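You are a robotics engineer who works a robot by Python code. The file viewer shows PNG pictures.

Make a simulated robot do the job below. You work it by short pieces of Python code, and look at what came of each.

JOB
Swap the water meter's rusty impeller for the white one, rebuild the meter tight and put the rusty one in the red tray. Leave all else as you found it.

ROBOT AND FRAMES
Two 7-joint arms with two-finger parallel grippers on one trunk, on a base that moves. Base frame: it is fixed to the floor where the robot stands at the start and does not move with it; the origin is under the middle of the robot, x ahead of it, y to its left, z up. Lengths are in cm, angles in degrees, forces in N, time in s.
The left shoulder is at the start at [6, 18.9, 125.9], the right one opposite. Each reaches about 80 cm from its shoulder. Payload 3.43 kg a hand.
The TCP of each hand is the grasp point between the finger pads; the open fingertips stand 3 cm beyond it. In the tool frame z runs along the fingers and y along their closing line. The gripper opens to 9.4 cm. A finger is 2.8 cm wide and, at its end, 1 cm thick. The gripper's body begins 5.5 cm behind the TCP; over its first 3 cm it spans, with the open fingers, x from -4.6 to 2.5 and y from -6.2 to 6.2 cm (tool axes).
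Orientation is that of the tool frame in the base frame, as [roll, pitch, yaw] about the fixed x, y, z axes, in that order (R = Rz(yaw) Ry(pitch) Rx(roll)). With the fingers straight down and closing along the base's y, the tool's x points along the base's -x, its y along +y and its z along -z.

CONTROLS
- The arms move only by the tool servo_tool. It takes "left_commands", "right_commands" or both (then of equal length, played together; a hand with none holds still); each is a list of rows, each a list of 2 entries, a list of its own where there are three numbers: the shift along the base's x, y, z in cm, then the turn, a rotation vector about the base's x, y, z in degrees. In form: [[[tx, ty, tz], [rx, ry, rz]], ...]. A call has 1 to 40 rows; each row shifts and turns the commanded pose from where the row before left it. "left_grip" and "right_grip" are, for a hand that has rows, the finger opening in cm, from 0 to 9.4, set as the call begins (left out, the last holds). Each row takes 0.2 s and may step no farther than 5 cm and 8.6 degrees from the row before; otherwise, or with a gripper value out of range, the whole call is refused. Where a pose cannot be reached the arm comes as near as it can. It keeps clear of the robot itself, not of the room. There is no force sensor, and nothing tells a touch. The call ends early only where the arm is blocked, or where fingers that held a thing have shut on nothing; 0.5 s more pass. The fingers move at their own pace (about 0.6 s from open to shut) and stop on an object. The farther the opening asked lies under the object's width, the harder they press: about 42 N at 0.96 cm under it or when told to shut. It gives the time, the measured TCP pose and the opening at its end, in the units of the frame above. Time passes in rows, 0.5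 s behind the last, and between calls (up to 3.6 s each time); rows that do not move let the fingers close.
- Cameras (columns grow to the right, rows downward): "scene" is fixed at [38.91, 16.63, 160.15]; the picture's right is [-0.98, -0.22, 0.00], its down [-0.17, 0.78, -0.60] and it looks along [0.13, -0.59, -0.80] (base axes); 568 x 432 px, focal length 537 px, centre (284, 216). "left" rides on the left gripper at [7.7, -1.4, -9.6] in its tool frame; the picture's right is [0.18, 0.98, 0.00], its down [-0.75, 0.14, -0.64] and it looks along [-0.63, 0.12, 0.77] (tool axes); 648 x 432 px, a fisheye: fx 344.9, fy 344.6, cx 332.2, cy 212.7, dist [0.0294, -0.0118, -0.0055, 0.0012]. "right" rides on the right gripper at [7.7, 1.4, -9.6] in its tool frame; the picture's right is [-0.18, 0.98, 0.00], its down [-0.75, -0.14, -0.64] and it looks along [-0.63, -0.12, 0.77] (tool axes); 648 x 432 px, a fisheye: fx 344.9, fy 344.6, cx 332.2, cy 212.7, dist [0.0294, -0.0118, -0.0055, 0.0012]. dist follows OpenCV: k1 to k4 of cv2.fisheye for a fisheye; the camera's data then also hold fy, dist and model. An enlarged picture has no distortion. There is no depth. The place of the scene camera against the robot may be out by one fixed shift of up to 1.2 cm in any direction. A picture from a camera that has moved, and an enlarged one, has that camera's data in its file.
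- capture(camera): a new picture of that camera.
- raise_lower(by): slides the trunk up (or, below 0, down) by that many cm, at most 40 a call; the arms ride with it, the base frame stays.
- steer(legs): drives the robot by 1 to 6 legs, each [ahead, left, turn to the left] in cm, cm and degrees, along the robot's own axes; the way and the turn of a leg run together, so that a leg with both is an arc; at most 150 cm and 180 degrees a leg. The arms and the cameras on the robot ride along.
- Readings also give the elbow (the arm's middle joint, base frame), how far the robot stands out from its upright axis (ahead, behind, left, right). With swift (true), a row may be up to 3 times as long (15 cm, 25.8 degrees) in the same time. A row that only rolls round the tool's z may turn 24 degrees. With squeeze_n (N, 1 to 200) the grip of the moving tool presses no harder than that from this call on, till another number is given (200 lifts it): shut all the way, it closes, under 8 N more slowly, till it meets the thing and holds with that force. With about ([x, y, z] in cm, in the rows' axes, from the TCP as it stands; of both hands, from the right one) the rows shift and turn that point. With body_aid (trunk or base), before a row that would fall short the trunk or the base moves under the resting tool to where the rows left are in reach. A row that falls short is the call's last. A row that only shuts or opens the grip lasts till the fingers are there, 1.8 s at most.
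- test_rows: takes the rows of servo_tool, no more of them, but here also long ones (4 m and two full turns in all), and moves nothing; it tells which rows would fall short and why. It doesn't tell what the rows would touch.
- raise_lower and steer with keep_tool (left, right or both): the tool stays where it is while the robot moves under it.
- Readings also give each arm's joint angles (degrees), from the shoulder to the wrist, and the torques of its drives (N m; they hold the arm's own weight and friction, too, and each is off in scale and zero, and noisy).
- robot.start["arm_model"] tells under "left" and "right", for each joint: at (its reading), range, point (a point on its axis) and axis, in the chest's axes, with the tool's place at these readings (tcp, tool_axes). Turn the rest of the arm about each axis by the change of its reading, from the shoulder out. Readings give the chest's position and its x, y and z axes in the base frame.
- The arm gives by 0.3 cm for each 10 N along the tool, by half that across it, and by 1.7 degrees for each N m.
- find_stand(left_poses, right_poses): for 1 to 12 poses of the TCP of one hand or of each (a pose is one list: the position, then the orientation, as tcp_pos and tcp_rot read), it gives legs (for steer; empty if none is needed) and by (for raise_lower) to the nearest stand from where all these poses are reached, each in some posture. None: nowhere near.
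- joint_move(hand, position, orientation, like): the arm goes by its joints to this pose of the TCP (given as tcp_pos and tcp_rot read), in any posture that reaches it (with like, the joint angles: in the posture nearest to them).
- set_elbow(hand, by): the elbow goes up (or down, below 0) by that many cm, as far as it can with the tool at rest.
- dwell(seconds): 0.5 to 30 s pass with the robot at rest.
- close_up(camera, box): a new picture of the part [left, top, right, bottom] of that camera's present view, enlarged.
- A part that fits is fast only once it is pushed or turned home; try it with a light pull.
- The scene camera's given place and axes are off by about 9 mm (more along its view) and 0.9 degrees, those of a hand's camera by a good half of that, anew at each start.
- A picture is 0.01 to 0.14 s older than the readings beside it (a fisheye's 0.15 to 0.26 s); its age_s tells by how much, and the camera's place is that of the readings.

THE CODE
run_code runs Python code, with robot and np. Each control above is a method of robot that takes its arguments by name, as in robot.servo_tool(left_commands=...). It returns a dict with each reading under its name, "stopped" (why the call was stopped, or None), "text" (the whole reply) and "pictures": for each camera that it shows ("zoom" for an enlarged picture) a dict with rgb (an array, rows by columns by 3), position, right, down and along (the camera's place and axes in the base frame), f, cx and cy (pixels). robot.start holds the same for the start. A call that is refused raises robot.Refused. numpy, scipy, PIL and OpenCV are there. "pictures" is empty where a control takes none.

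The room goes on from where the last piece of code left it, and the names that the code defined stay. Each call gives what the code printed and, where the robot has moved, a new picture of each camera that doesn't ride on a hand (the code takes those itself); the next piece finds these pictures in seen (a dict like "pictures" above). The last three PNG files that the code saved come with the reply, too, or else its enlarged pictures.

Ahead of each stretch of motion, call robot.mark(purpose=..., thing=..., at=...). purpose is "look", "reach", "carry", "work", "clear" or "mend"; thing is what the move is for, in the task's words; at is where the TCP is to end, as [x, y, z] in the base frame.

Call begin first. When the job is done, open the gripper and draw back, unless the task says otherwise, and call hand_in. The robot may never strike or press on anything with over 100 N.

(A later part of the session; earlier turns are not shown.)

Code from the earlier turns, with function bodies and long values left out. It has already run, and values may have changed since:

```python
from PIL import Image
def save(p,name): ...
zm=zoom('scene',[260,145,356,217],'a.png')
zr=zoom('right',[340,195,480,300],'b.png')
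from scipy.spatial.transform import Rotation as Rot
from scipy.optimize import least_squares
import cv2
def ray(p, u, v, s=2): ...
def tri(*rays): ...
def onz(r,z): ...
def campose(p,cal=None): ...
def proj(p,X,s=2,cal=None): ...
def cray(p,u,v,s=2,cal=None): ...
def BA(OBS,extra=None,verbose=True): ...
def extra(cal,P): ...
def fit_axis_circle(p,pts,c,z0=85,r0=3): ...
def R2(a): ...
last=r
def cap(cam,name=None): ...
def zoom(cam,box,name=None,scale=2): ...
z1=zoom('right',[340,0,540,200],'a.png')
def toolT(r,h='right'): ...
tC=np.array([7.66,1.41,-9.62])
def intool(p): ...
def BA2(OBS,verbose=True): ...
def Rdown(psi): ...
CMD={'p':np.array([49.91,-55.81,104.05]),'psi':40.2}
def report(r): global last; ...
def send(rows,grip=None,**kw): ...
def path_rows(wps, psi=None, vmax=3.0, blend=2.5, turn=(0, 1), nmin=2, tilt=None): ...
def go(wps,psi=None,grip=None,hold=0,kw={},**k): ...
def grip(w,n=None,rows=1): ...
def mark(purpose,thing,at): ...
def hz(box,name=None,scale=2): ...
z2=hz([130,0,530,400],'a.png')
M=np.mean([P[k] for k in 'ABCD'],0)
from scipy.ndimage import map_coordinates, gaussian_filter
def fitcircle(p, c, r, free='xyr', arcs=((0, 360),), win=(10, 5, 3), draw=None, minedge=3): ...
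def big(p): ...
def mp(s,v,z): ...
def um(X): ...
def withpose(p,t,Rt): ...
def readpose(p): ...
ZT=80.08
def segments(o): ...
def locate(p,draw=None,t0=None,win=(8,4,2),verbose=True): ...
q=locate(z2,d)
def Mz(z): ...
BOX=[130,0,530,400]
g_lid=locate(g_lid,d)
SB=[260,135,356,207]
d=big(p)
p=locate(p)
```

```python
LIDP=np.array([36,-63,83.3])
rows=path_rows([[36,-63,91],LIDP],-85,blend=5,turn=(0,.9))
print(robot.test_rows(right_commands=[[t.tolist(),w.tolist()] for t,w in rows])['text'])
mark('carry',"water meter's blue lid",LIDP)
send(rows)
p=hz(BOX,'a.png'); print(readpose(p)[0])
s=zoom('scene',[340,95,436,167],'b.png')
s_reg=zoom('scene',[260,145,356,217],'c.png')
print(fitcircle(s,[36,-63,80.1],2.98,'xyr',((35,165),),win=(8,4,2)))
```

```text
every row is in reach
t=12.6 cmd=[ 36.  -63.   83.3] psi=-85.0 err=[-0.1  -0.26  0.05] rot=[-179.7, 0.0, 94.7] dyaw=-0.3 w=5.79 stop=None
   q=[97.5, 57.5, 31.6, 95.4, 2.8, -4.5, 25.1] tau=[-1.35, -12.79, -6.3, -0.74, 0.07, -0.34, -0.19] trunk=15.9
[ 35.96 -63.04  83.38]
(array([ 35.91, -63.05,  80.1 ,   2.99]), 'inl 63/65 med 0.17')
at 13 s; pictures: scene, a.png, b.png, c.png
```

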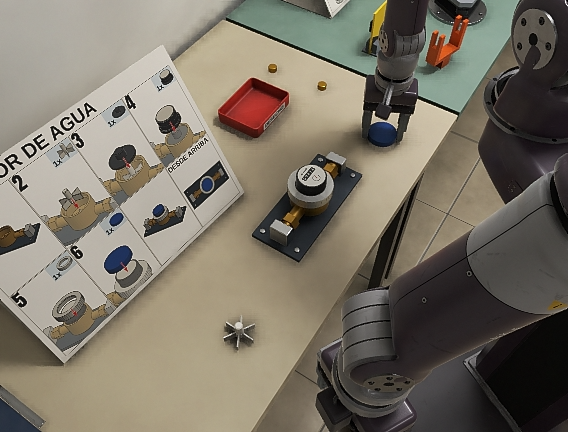

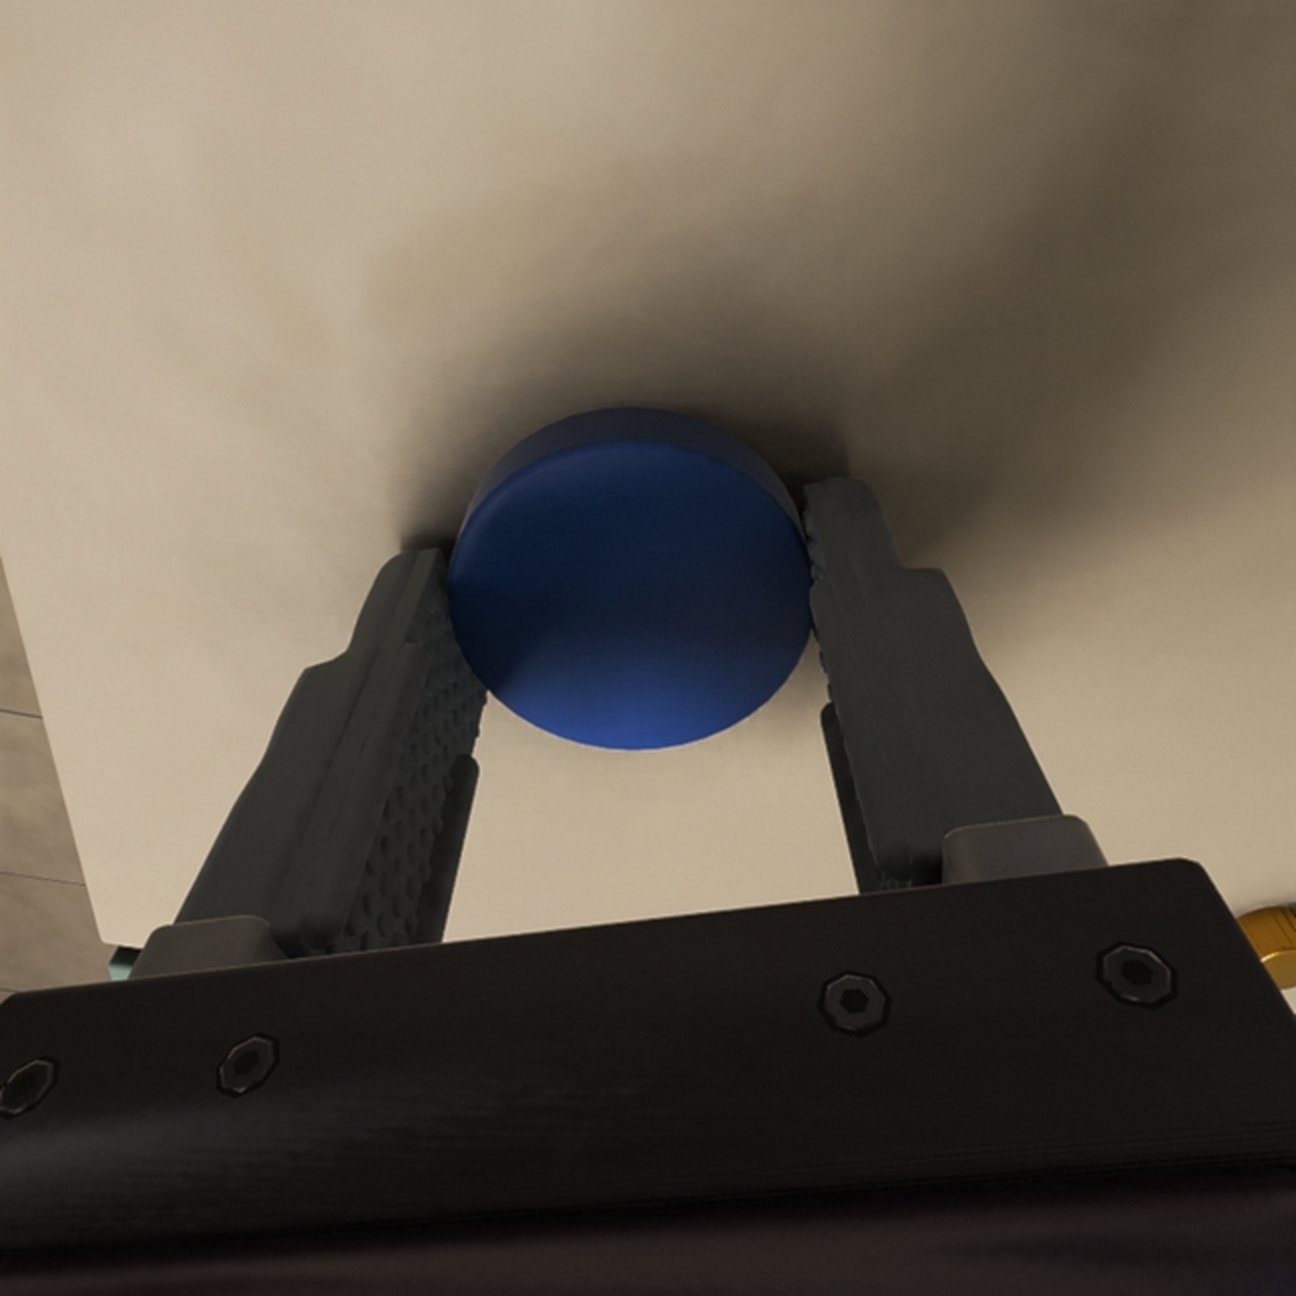

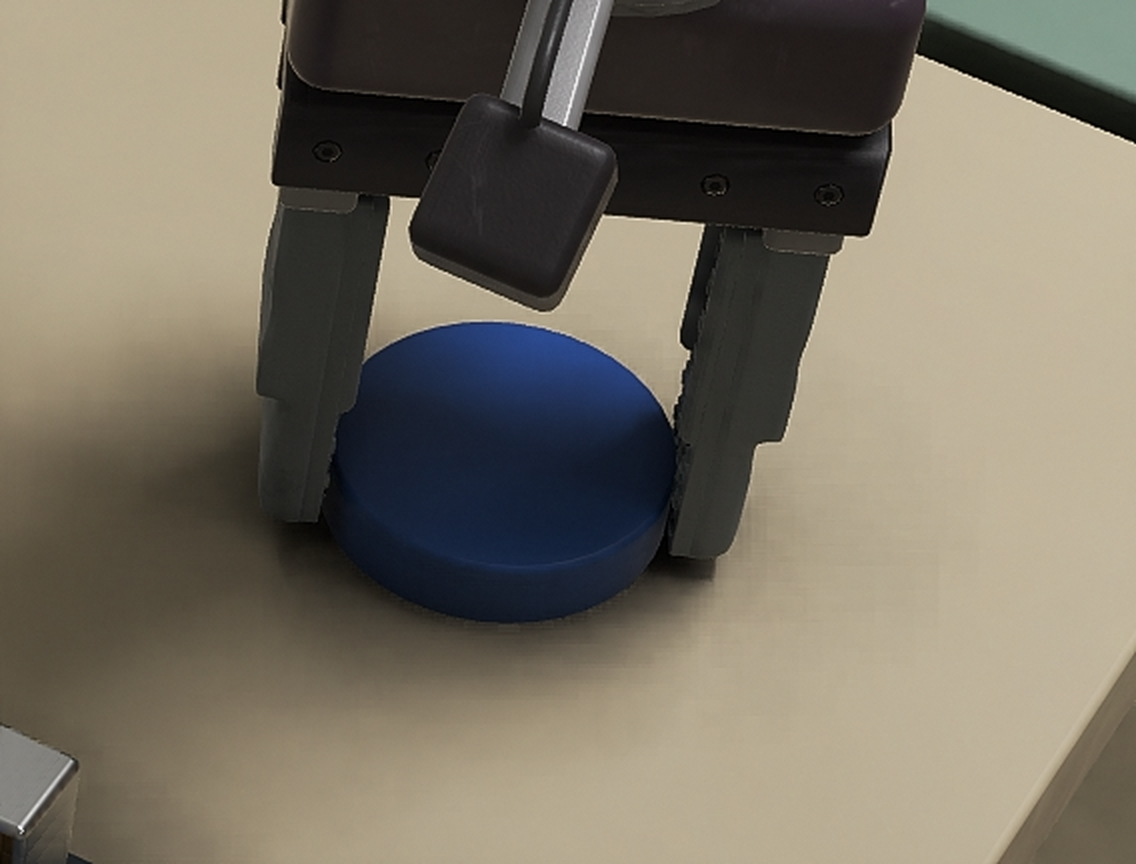

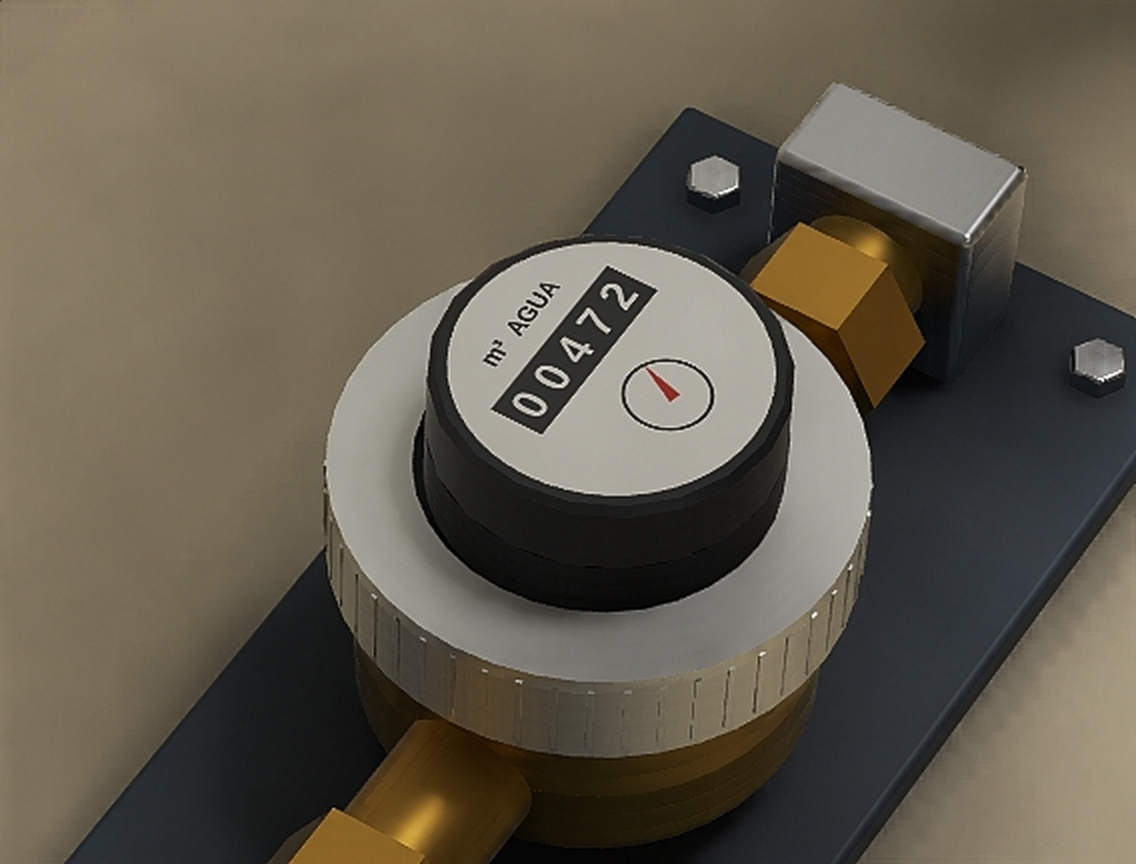

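```python
mark('clear',"water meter's blue lid",[36,-63,88])
grip(9.4)
rows=path_rows([[36,-63,93.5],Mz(95.5),Mz(91.5)],-170,blend=4,turn=(.08,.92))
print(robot.test_rows(right_commands=[[t.tolist(),w.tolist()] for t,w in rows])['text'])
X=CMD['p']+np.cumsum([t for t,w in rows],0); print(np.c_[np.linalg.norm(X[:,:2]-M[:2],axis=1),X[:,2]].T)
mark('reach',"water meter's ring",Mz(87.85))
send(rows)
p=hz(BOX); d=big(p); z3=locate(p,d); z3raw=p
print(fitcircle(z3,Mz(86.5),4.03,'xyr',((-100,120),),draw=d,win=(4,2)))
Image.fromarray(d).save('a.png')
s=zoom('scene',SB,'b.png')
```

```text
t=13.1 cmd=[ 36.  -63.   83.3] psi=-85.0 err=[-0.21 -0.25  0.07] rot=[-179.7, 0.0, 94.7] dyaw=-0.3 w=9.42 stop=None
   q=[97.6, 57.6, 31.4, 95.4, 3.3, -4.4, 24.4] tau=[-1.28, -13.03, -5.99, -0.52, 0.0, -0.32, -0.17] trunk=15.9
every row is in reach
[[23.12 23.12 23.12 22.64 20.48 17.65 14.8  11.94  9.09  6.24  3.38  0.79  0.04  0.  ]
 [84.02 86.16 89.03 91.82 93.59 93.97 94.22 94.47 94.71 94.96 95.18 94.19 92.22 91.5 ]]
t=16.3 cmd=[ 47.05 -42.69  91.5 ] psi=-170.0 err=[-0.07 -0.18  0.04] rot=[-179.7, 0.4, 9.9] dyaw=-0.1 w=9.42 stop=None
   q=[51.6, 33.2, 44.4, 102.7, 69.8, 0.0, 88.8] tau=[-0.39, -11.23, -6.51, -1.3, -0.05, -0.17, -0.19] trunk=15.9
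tcp [ 47.01 -42.78  91.79] tip-M [-0.07 -0.08] vs read [-0.06  0.09  0.13  0.01  0.03  0.03] rpy [-179.86    0.48    9.9 ] inl 133/224 med 0.28
(array([ 47.05, -42.7 ,  86.5 ,   4.03]), 'inl 91/110 med 0.16')
at 16 s; pictures: scene, a.png, b.png
```

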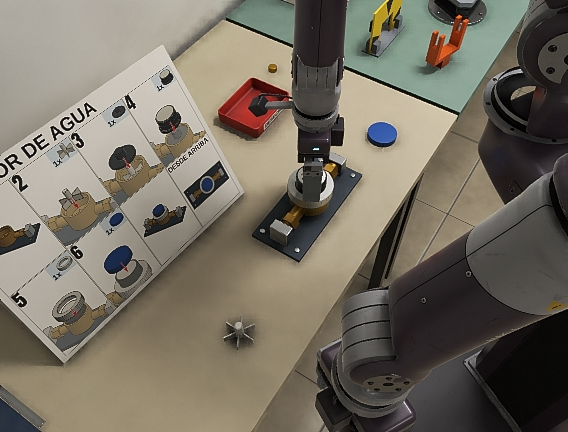

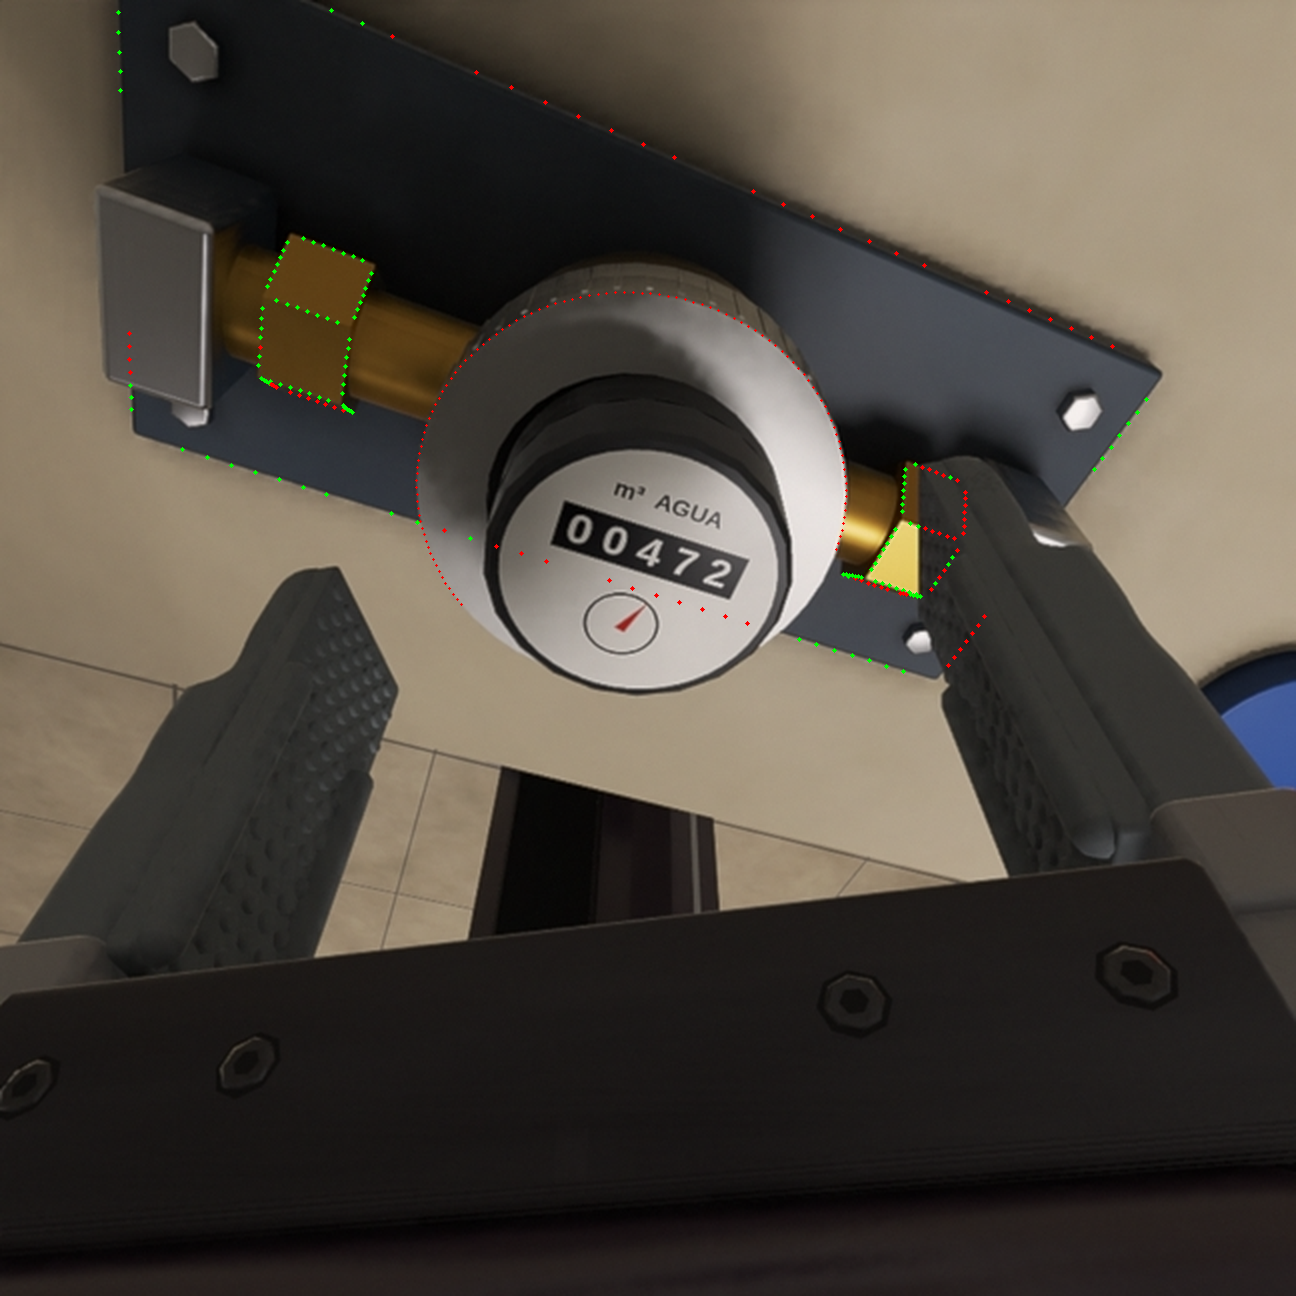

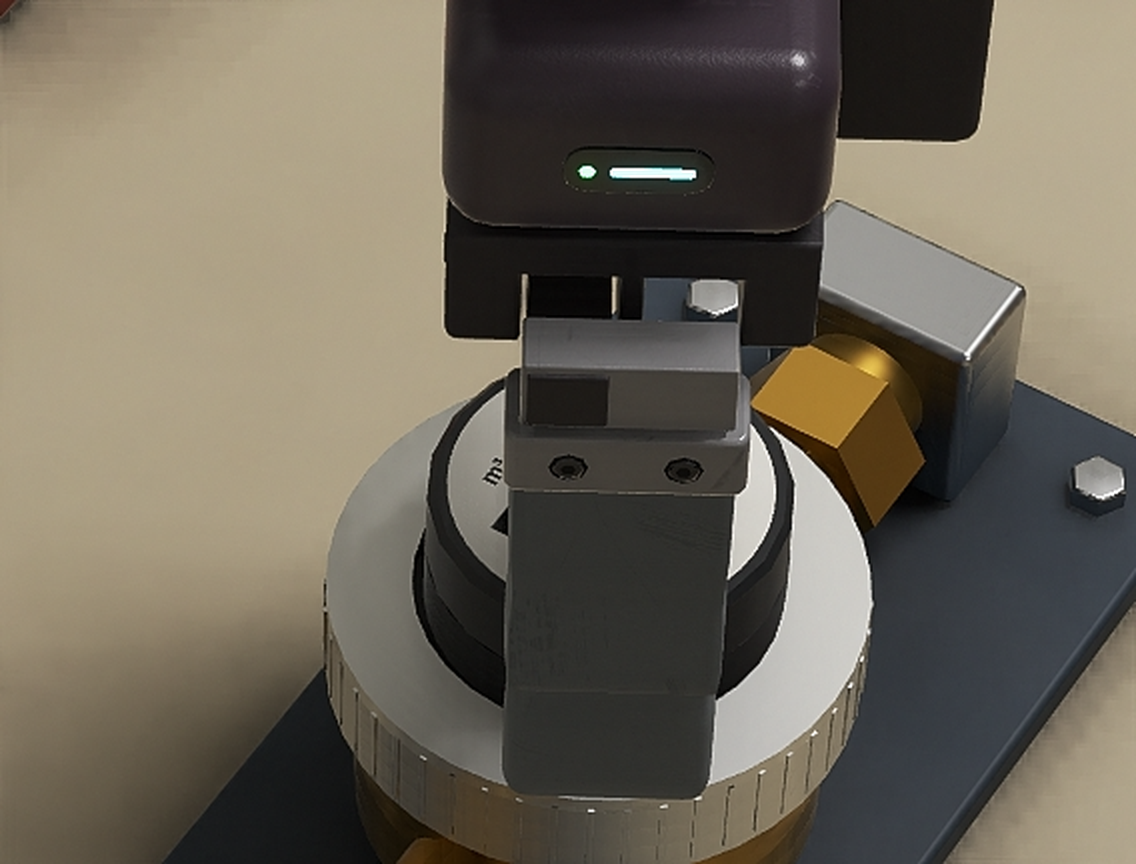

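```python
OFF=np.array([0.05,0.09,-0.12])
go([Mz(87.87)+OFF],vmax=1.6)
grip(0,200)
RB=[220,40,440,260]
def ringview(name=None):
    q=locate(hz(BOX)); p=hz(RB,name); print('  ring in tool',fitcircle(intool(p),[0,0,1.4],4.03,'xyz',((-62,62),),win=(8,4,2)), fitcircle(intool(p),[0,0,1.4],4.03,'xy',((-62,62),),win=(8,4,2))[0])
    return q,p
g_ring=ringview('a.png')
def turn(ang,dz=0,step=15,grip=None,dxy=(0,0),**kw):
    n=int(np.ceil(abs(ang)/step)); 
    return send([(np.array([dxy[0]/n,dxy[1]/n,dz/n]),np.array([0,0,ang/n]))]*n,grip,**kw)
mark('work',"water meter's ring",Mz(87.9))
turn(41,0.03,step=8.5)
t1=ringview('b.png')
```

```text
t=17.4 cmd=[ 47.1  -42.6   87.75] psi=-170.0 err=[ 0.04 -0.21  0.01] rot=[-179.7, 0.4, 9.9] dyaw=-0.1 w=9.42 stop=None
   q=[51.6, 35.1, 54.6, 90.6, 70.0, 0.0, 88.7] tau=[-1.08, -11.08, -6.53, -1.38, -0.02, -0.25, -0.19] trunk=15.9
t=18.4 cmd=[ 47.1  -42.6   87.75] psi=-170.0 err=[ 0.08 -0.16 -0.04] rot=[-179.8, 0.2, 10.0] dyaw=0.0 w=8.06 stop=None
   q=[51.6, 34.6, 55.5, 90.1, 70.0, 0.2, 88.7] tau=[-0.86, -12.35, -6.92, -2.15, -0.01, -0.68, -0.18] trunk=15.9
tcp [ 47.09 -42.71  87.95] tip-M [ 0.02 -0.  ] vs read [ 0.13  0.12  0.02 -0.02  0.01  0.03] rpy [-179.77    0.35   10.  ] inl 71/182 med 0.35
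  ring in tool (array([-0.03, -0.01,  1.46,  4.03]), 'inl 52/62 med 0.22') [-0.01 -0.    1.4   4.03]
t=19.8 cmd=[ 47.1  -42.6   87.78] psi=-129.0 err=[ 0.08 -0.15 -0.06] rot=[-179.7, 0.0, 50.9] dyaw=-0.1 w=8.06 stop=None
   q=[51.5, 34.1, 56.1, 89.8, 49.8, 0.2, 67.9] tau=[-0.33, -11.03, -6.17, -1.52, -0.06, -0.77, -0.25] trunk=15.9
tcp [ 46.91 -42.64  87.97] tip-M [-0.16  0.06] vs read [-0.11  0.09 -0.18  0.02 -0.01  0.02] rpy [-179.67    0.12   50.94] inl 31/224 med 0.30
  ring in tool (array([-0.03, -0.01,  1.46,  4.03]), 'inl 52/62 med 0.27') [-0.01 -0.    1.4   4.03]
at 20 s; pictures: scene, a.png, b.png
```

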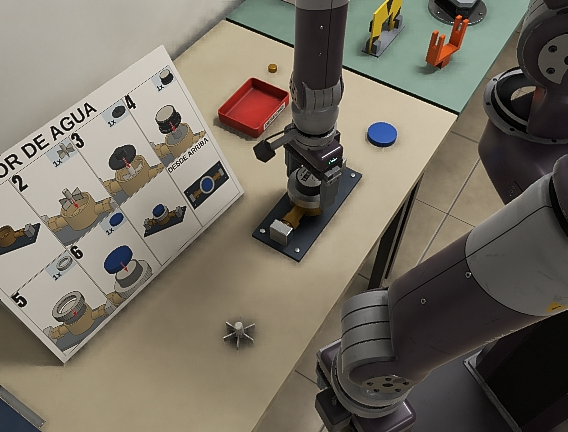

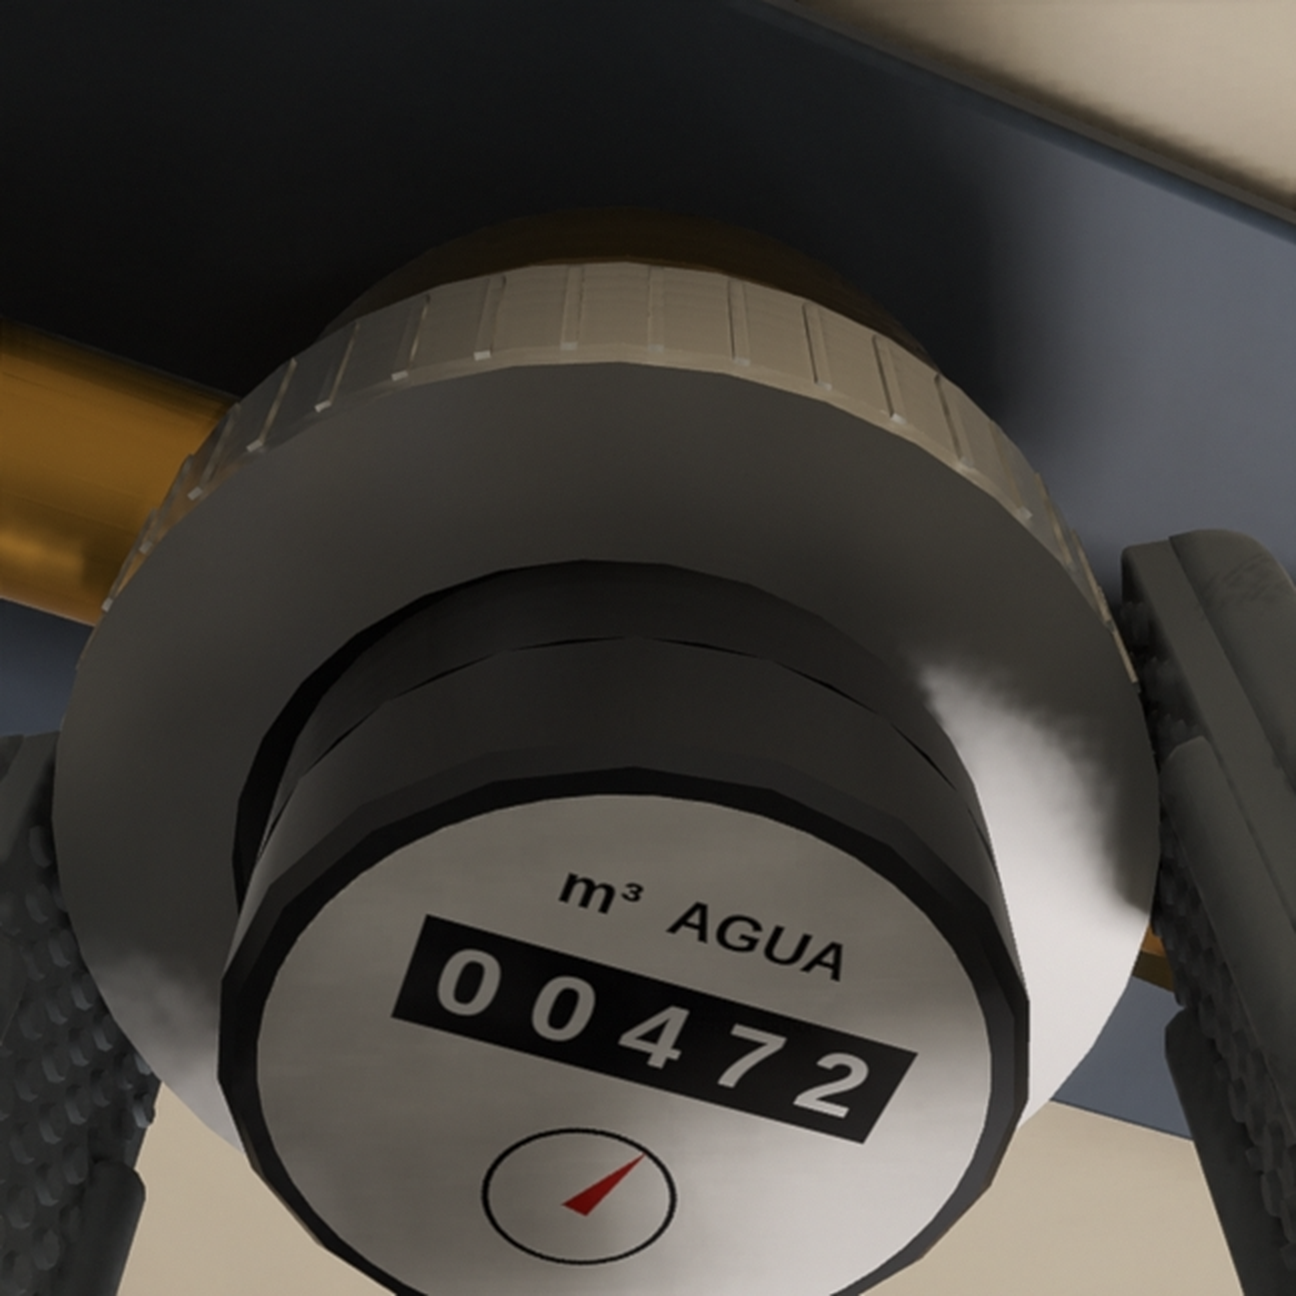

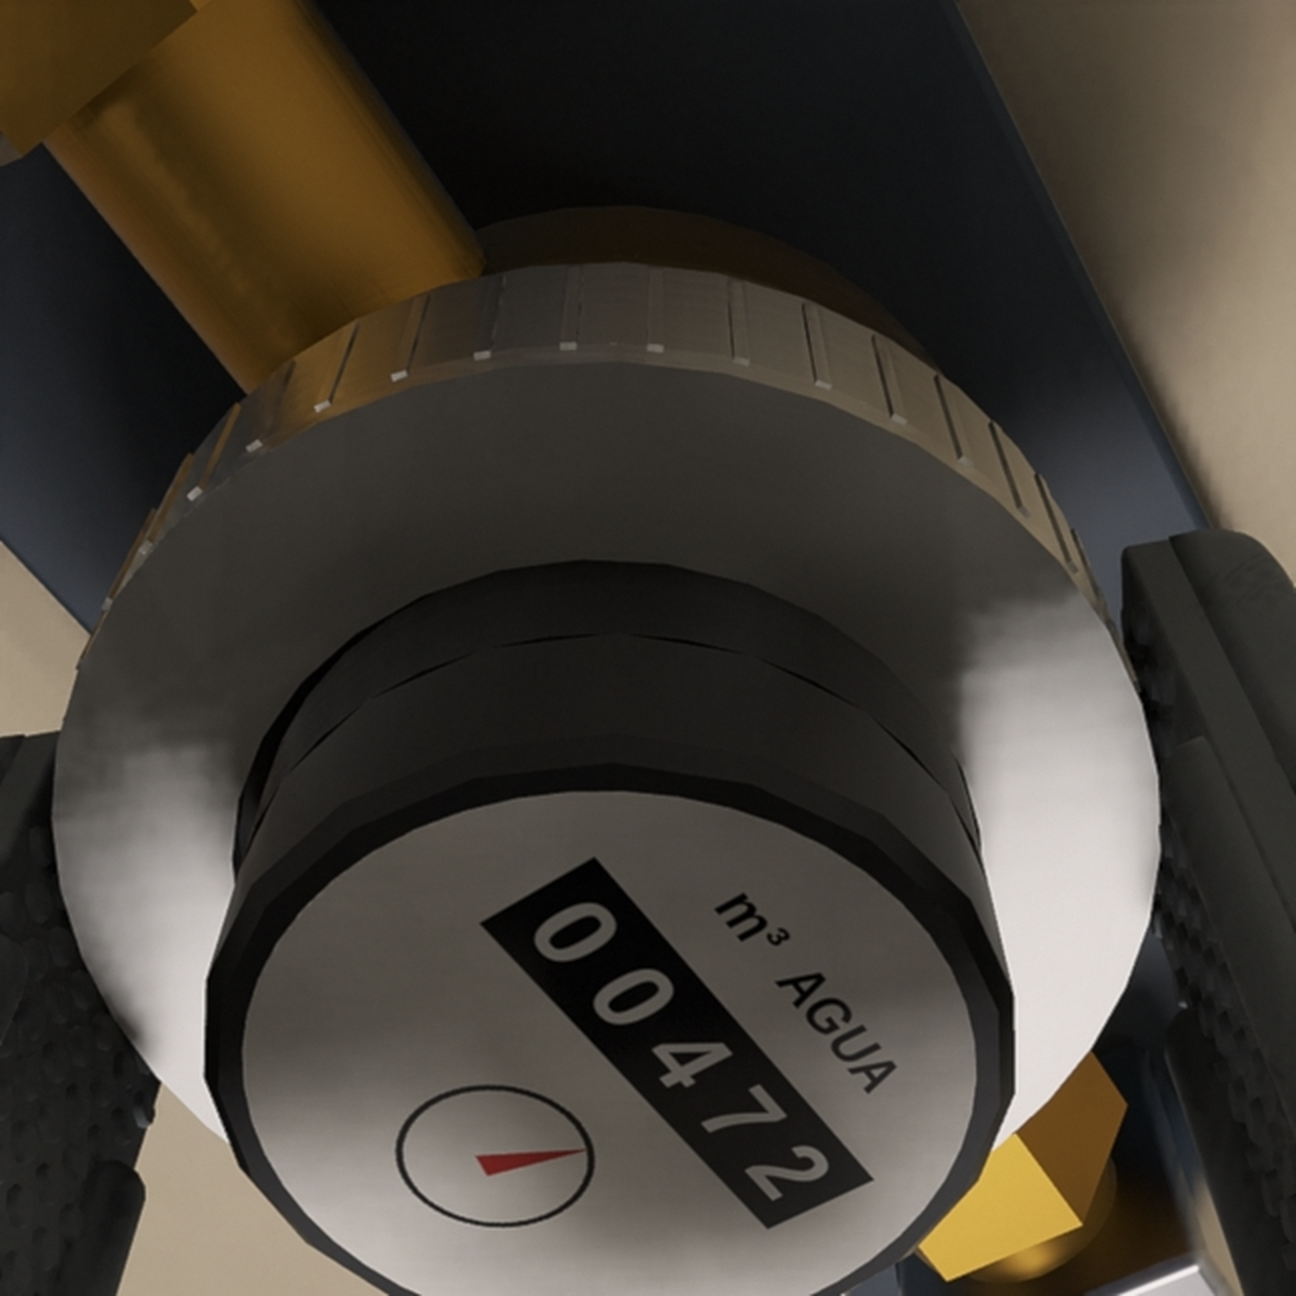

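```python
print('dial scene',fitcircle(s_reg,Mz(88.5)+[0,-.13,0],2.38,'xzr',win=(5,3,2)))
print('dial z3',fitcircle(z3,Mz(88.5)+[0,-.13,0],2.38,'xyr',win=(4,3,2)))
for q,p in (g_ring,t1):
    print('dial tool',fitcircle(intool(p),[0,0.1,-0.55],2.38,'xyz',((-130,130),),win=(10,4,2)))
def loc(name=None,t0=None,**k):
    p=hz(BOX); d=big(p); q=locate(p,d,t0=t0 if t0 is not None else (readpose(p)[0]+np.array(last['right_tcp_pos'])+[0,0.07,0.15])/2,**k)
    if name: Image.fromarray(d).save(name)
    return q
q=loc('a.png',t0=Mz(87.97),win=(5,3,2))
def ringscene(name=None,z=86.5):
    s=zoom('scene',[260,145,356,217],name); 
    a=fitcircle(s,Mz(z),4.03,'z',((10,190),),win=(6,3,2)); b=fitcircle(s,Mz(z-1.84),4.04,'z',((35,160),),win=(6,3,2)); print('  scene ring top',a[0][2].round(3),a[1],'bot',b[0][2].round(3),b[1]); return s
for s in (zm,s_reg): print(fitcircle(s,Mz(86.5),4.03,'z',((10,190),),win=(6,3,2))[0][2],fitcircle(s,Mz(84.66),4.04,'z',((35,160),),win=(6,3,2))[0][2])
s=ringscene('b.png')
```

```text
dial scene (array([ 46.97, -42.82,  88.6 ,   2.39]), 'inl 180/180 med 0.02')
dial z3 (array([ 46.93, -42.85,  88.5 ,   2.4 ]), 'inl 180/180 med 0.01')
dial tool (array([ 0.18,  0.18, -0.82,  2.38]), 'inl 34/130 med 0.75')
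dial tool (array([-0.08,  0.04, -0.62,  2.38]), 'inl 130/130 med 0.19')
tcp [ 46.91 -42.67  87.93] tip-M [-0.15  0.03] vs read [-0.11  0.06 -0.22 -0.    0.   -0.01] rpy [-179.68    0.14   50.92] inl 33/224 med 0.35
86.48735129119112 84.6591465390237
86.48875060830414 84.65833603589975
  scene ring top 86.516 inl 51/90 med 0.20 bot 84.68 inl 45/63 med 0.20
at 20 s; pictures: a.png, b.png
```

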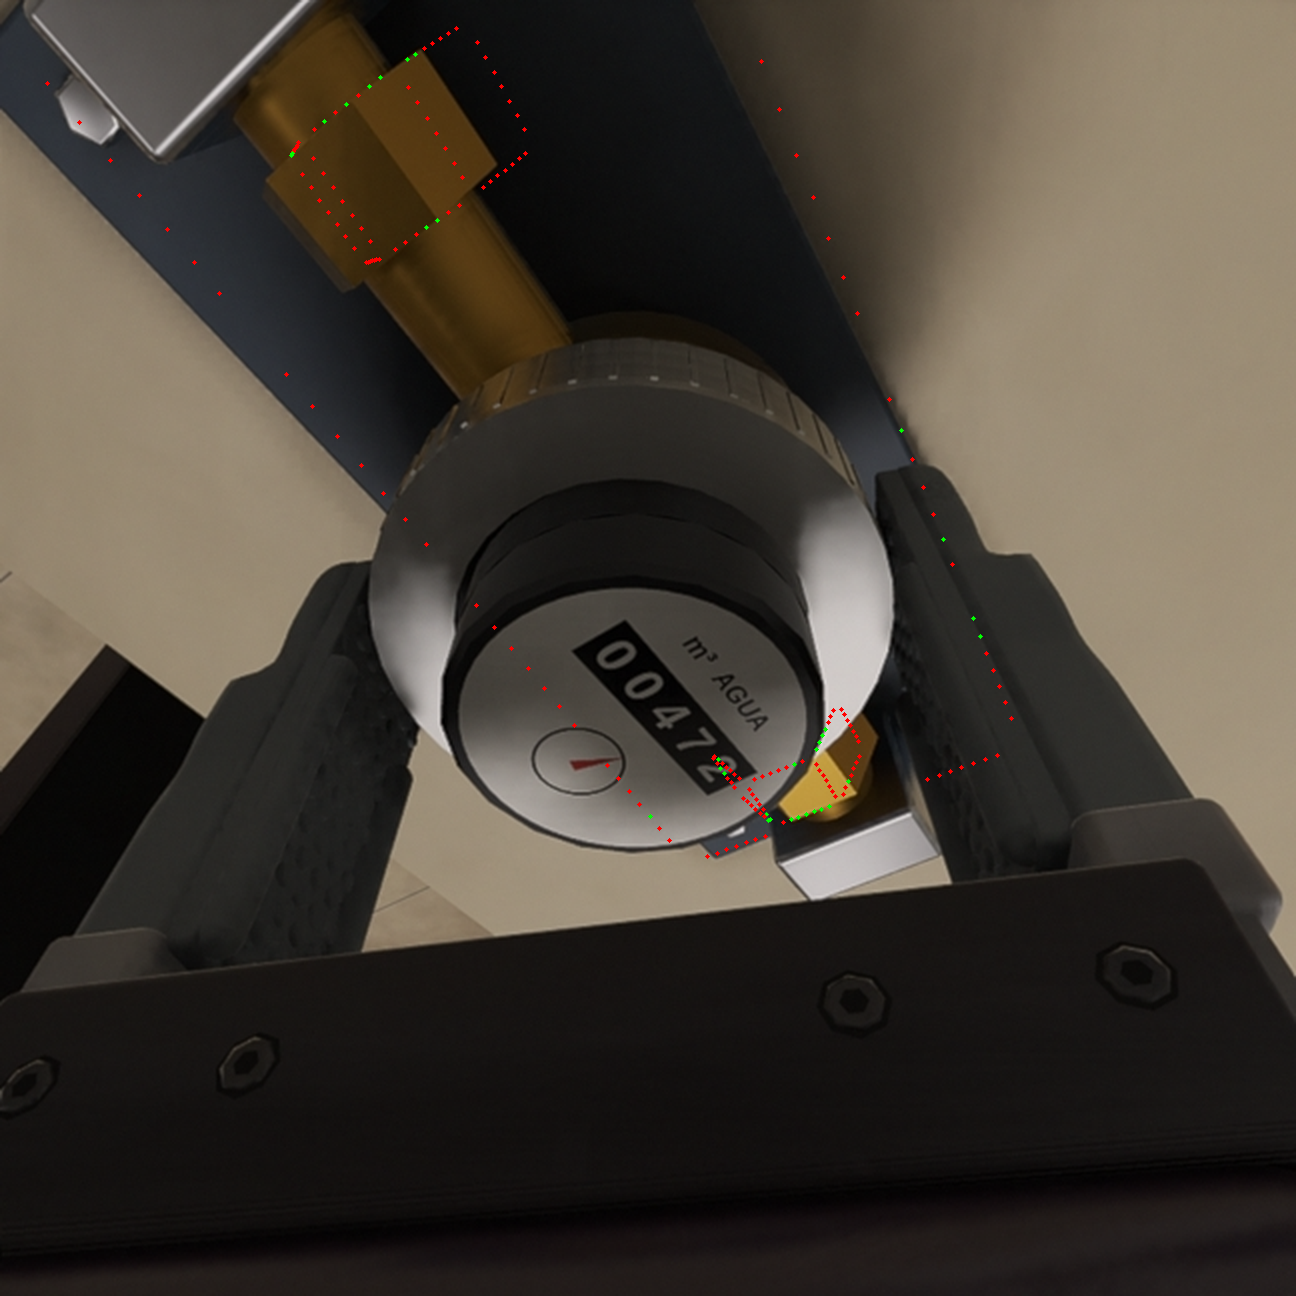

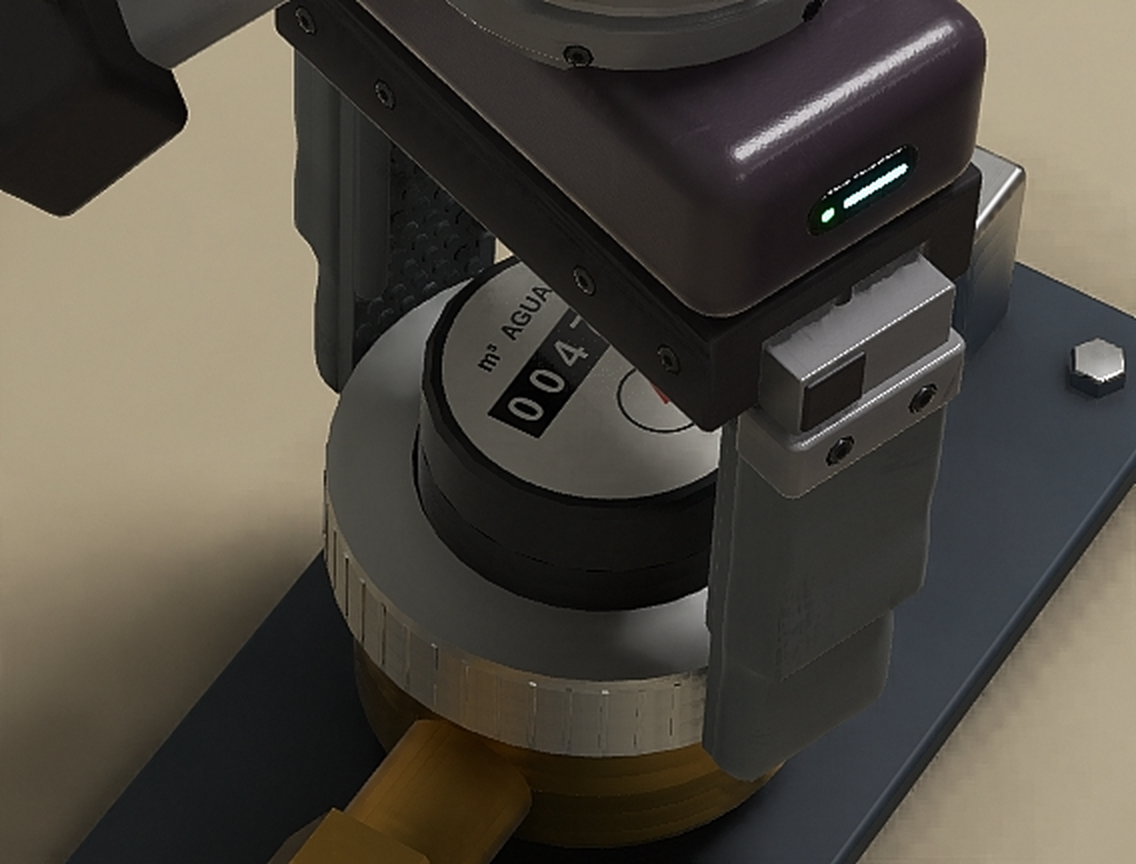

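```python
def yawed(p,a):
    t,Rt=readpose(p); return withpose(p,t,Rot.from_euler('z',a,degrees=True).as_matrix()@Rt)
for i in range(3):
    p=hz(BOX); print(p['age_s'])
    for a in (-6,-5,-4,-3): print(a,end=' '); locate(yawed(p,a),t0=Mz(87.97))
for (q,p),pts in ((g_ring,((427,914),(917,1052))),(t1,((594,856),(874,1180)))):
    a,b=[onz(cray(intool(p),*u),-0.6) for u in pts]; print(np.degrees(np.arctan2(*(b-a)[1::-1])),p['age_s'])
for p,pts in ((s_reg,((492,409),(609,266),(543,435))),(s,((487,412),(487+58,412-72),(538,438)))):
    a,b,c=[onz(cray(p,*u),88.55) for u in pts]; print(np.degrees(np.arctan2(*(b-a)[1::-1])),np.degrees(np.arctan2(*(c-a)[1::-1])))
```

```text
0.225
-6 tcp [ 46.92 -42.64  87.96] tip-M [-0.15  0.07] vs read [-0.1   0.09 -0.18  0.01 -0.03  0.15] rpy [-179.69    0.11   45.07] inl 69/224 med 0.41
-5 tcp [ 47.04 -42.7   87.97] tip-M [-0.02  0.01] vs read [ 0.02  0.04 -0.17  0.03 -0.01  0.25] rpy [-179.67    0.11   46.17] inl 99/224 med 0.35
-4 tcp [ 47.07 -42.69  87.93] tip-M [0. 0.] vs read [ 0.05  0.04 -0.22 -0.11  0.06 -0.25] rpy [-179.71    0.26   46.68] inl 126/224 med 0.27
-3 tcp [ 47.2  -42.74  87.95] tip-M [ 0.14 -0.05] vs read [ 0.18 -0.01 -0.2  -0.05  0.02 -0.11] rpy [-179.7     0.19   47.82] inl 89/224 med 0.33
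0.225
-6 tcp [ 46.92 -42.64  87.96] tip-M [-0.15  0.06] vs read [-0.1   0.09 -0.19  0.01 -0.03  0.16] rpy [-179.69    0.1    45.08] inl 69/224 med 0.44
-5 tcp [ 47.04 -42.69  87.97] tip-M [-0.03  0.01] vs read [ 0.02  0.04 -0.18  0.02 -0.01  0.22] rpy [-179.67    0.11   46.14] inl 101/224 med 0.33
-4 tcp [ 47.07 -42.69  87.92] tip-M [0. 0.] vs read [ 0.05  0.04 -0.22 -0.11  0.05 -0.24] rpy [-179.72    0.26   46.69] inl 126/224 med 0.28
-3 tcp [ 47.2  -42.75  87.95] tip-M [ 0.14 -0.05] vs read [ 0.18 -0.01 -0.2  -0.05  0.02 -0.1 ] rpy [-179.7     0.19   47.83] inl 88/224 med 0.34
0.225
-6 tcp [ 46.92 -42.63  87.97] tip-M [-0.14  0.07] vs read [-0.1   0.1  -0.18  0.02 -0.02  0.14] rpy [-179.68    0.11   45.07] inl 67/224 med 0.41
-5 tcp [ 47.04 -42.69  87.97] tip-M [-0.02  0.01] vs read [ 0.02  0.04 -0.17  0.02 -0.01  0.23] rpy [-179.67    0.11   46.15] inl 102/224 med 0.31
-4 tcp [ 47.07 -42.69  87.92] tip-M [0. 0.] vs read [ 0.05  0.04 -0.22 -0.11  0.05 -0.24] rpy [-179.71    0.25   46.69] inl 126/224 med 0.26
-3 tcp [ 47.21 -42.74  87.95] tip-M [ 0.14 -0.04] vs read [ 0.18 -0.01 -0.2  -0.05  0.02 -0.11] rpy [-179.7     0.19   47.82] inl 87/224 med 0.28
120.37463232750234 0.204
155.91921413448128 0.225
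-110.80214643042963 158.8572215966132
-110.39793411322172 158.8744559326466
at 20 s; pictures: 062_zoom.png, 063_zoom.png, 064_zoom.png
```

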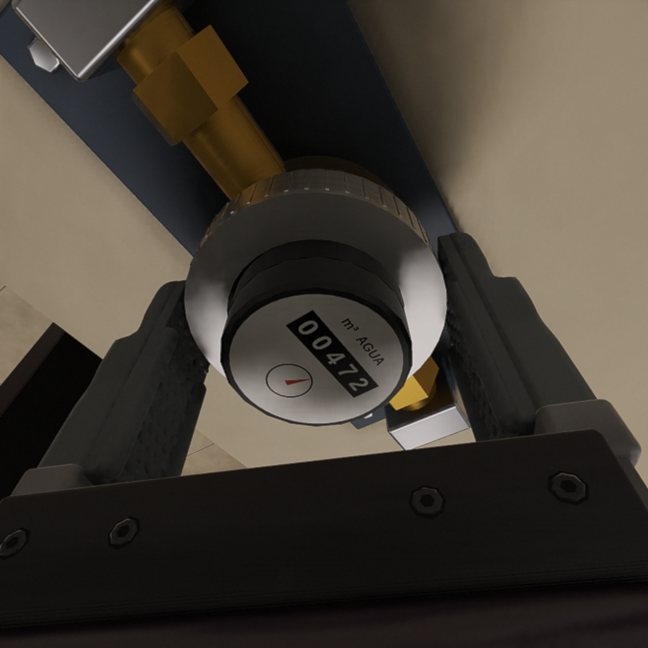

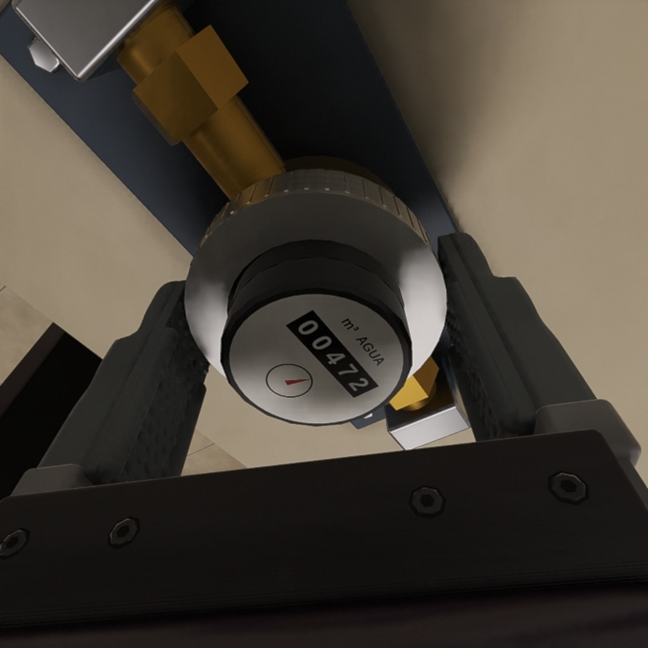

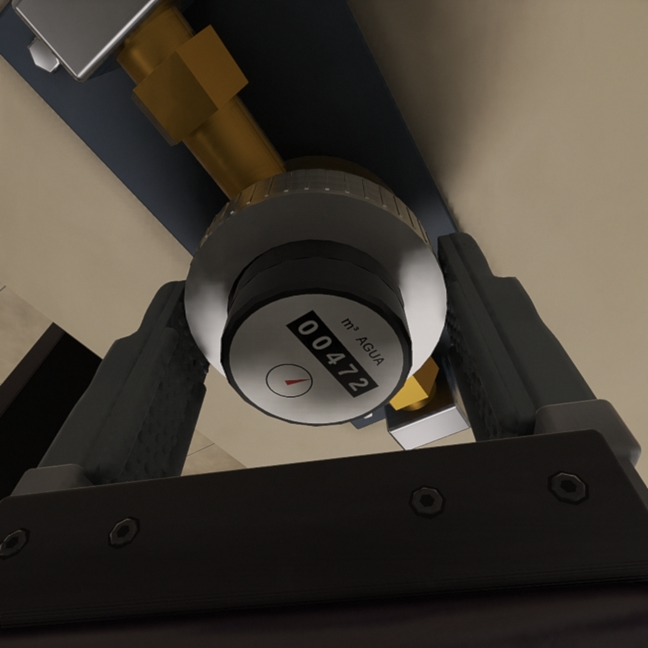

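```python
def turn(ang,dz=0,step=8.5,grip=None,dxy=(0,0),hold=0,**kw):
    n=int(np.ceil(abs(ang)/step))
    return send([(np.array([dxy[0]/n,dxy[1]/n,dz/n]),np.array([0,0,ang/n]))]*n+[(np.zeros(3),np.zeros(3))]*hold,grip,**kw)
mark('work',"water meter's ring",Mz(88.2))
turn(159,0.10+0.17)
s=ringscene('b.png',86.62)
p=hz(RB,'a.png'); print(fitcircle(intool(p),[0,0,1.46],4.03,'xyz',((-62,62),),win=(8,4,2)))
```

```text
t=23.9 cmd=[ 47.1  -42.6   88.05] psi=30.0 err=[-0.19 -0.08 -0.19] rot=[-179.7, 0.0, -150.0] dyaw=0.0 w=8.06 stop=None
   q=[51.3, 32.8, 57.5, 89.3, -29.0, 0.4, -12.2] tau=[-0.06, -12.7, -8.3, -2.59, -0.1, -0.56, -0.22] trunk=15.9
  scene ring top 86.581 inl 48/90 med 0.18 bot 84.748 inl 39/63 med 0.20
(array([-0.03, -0.  ,  1.48,  4.03]), 'inl 58/62 med 0.21')
at 24 s; pictures: scene, b.png, a.png
```

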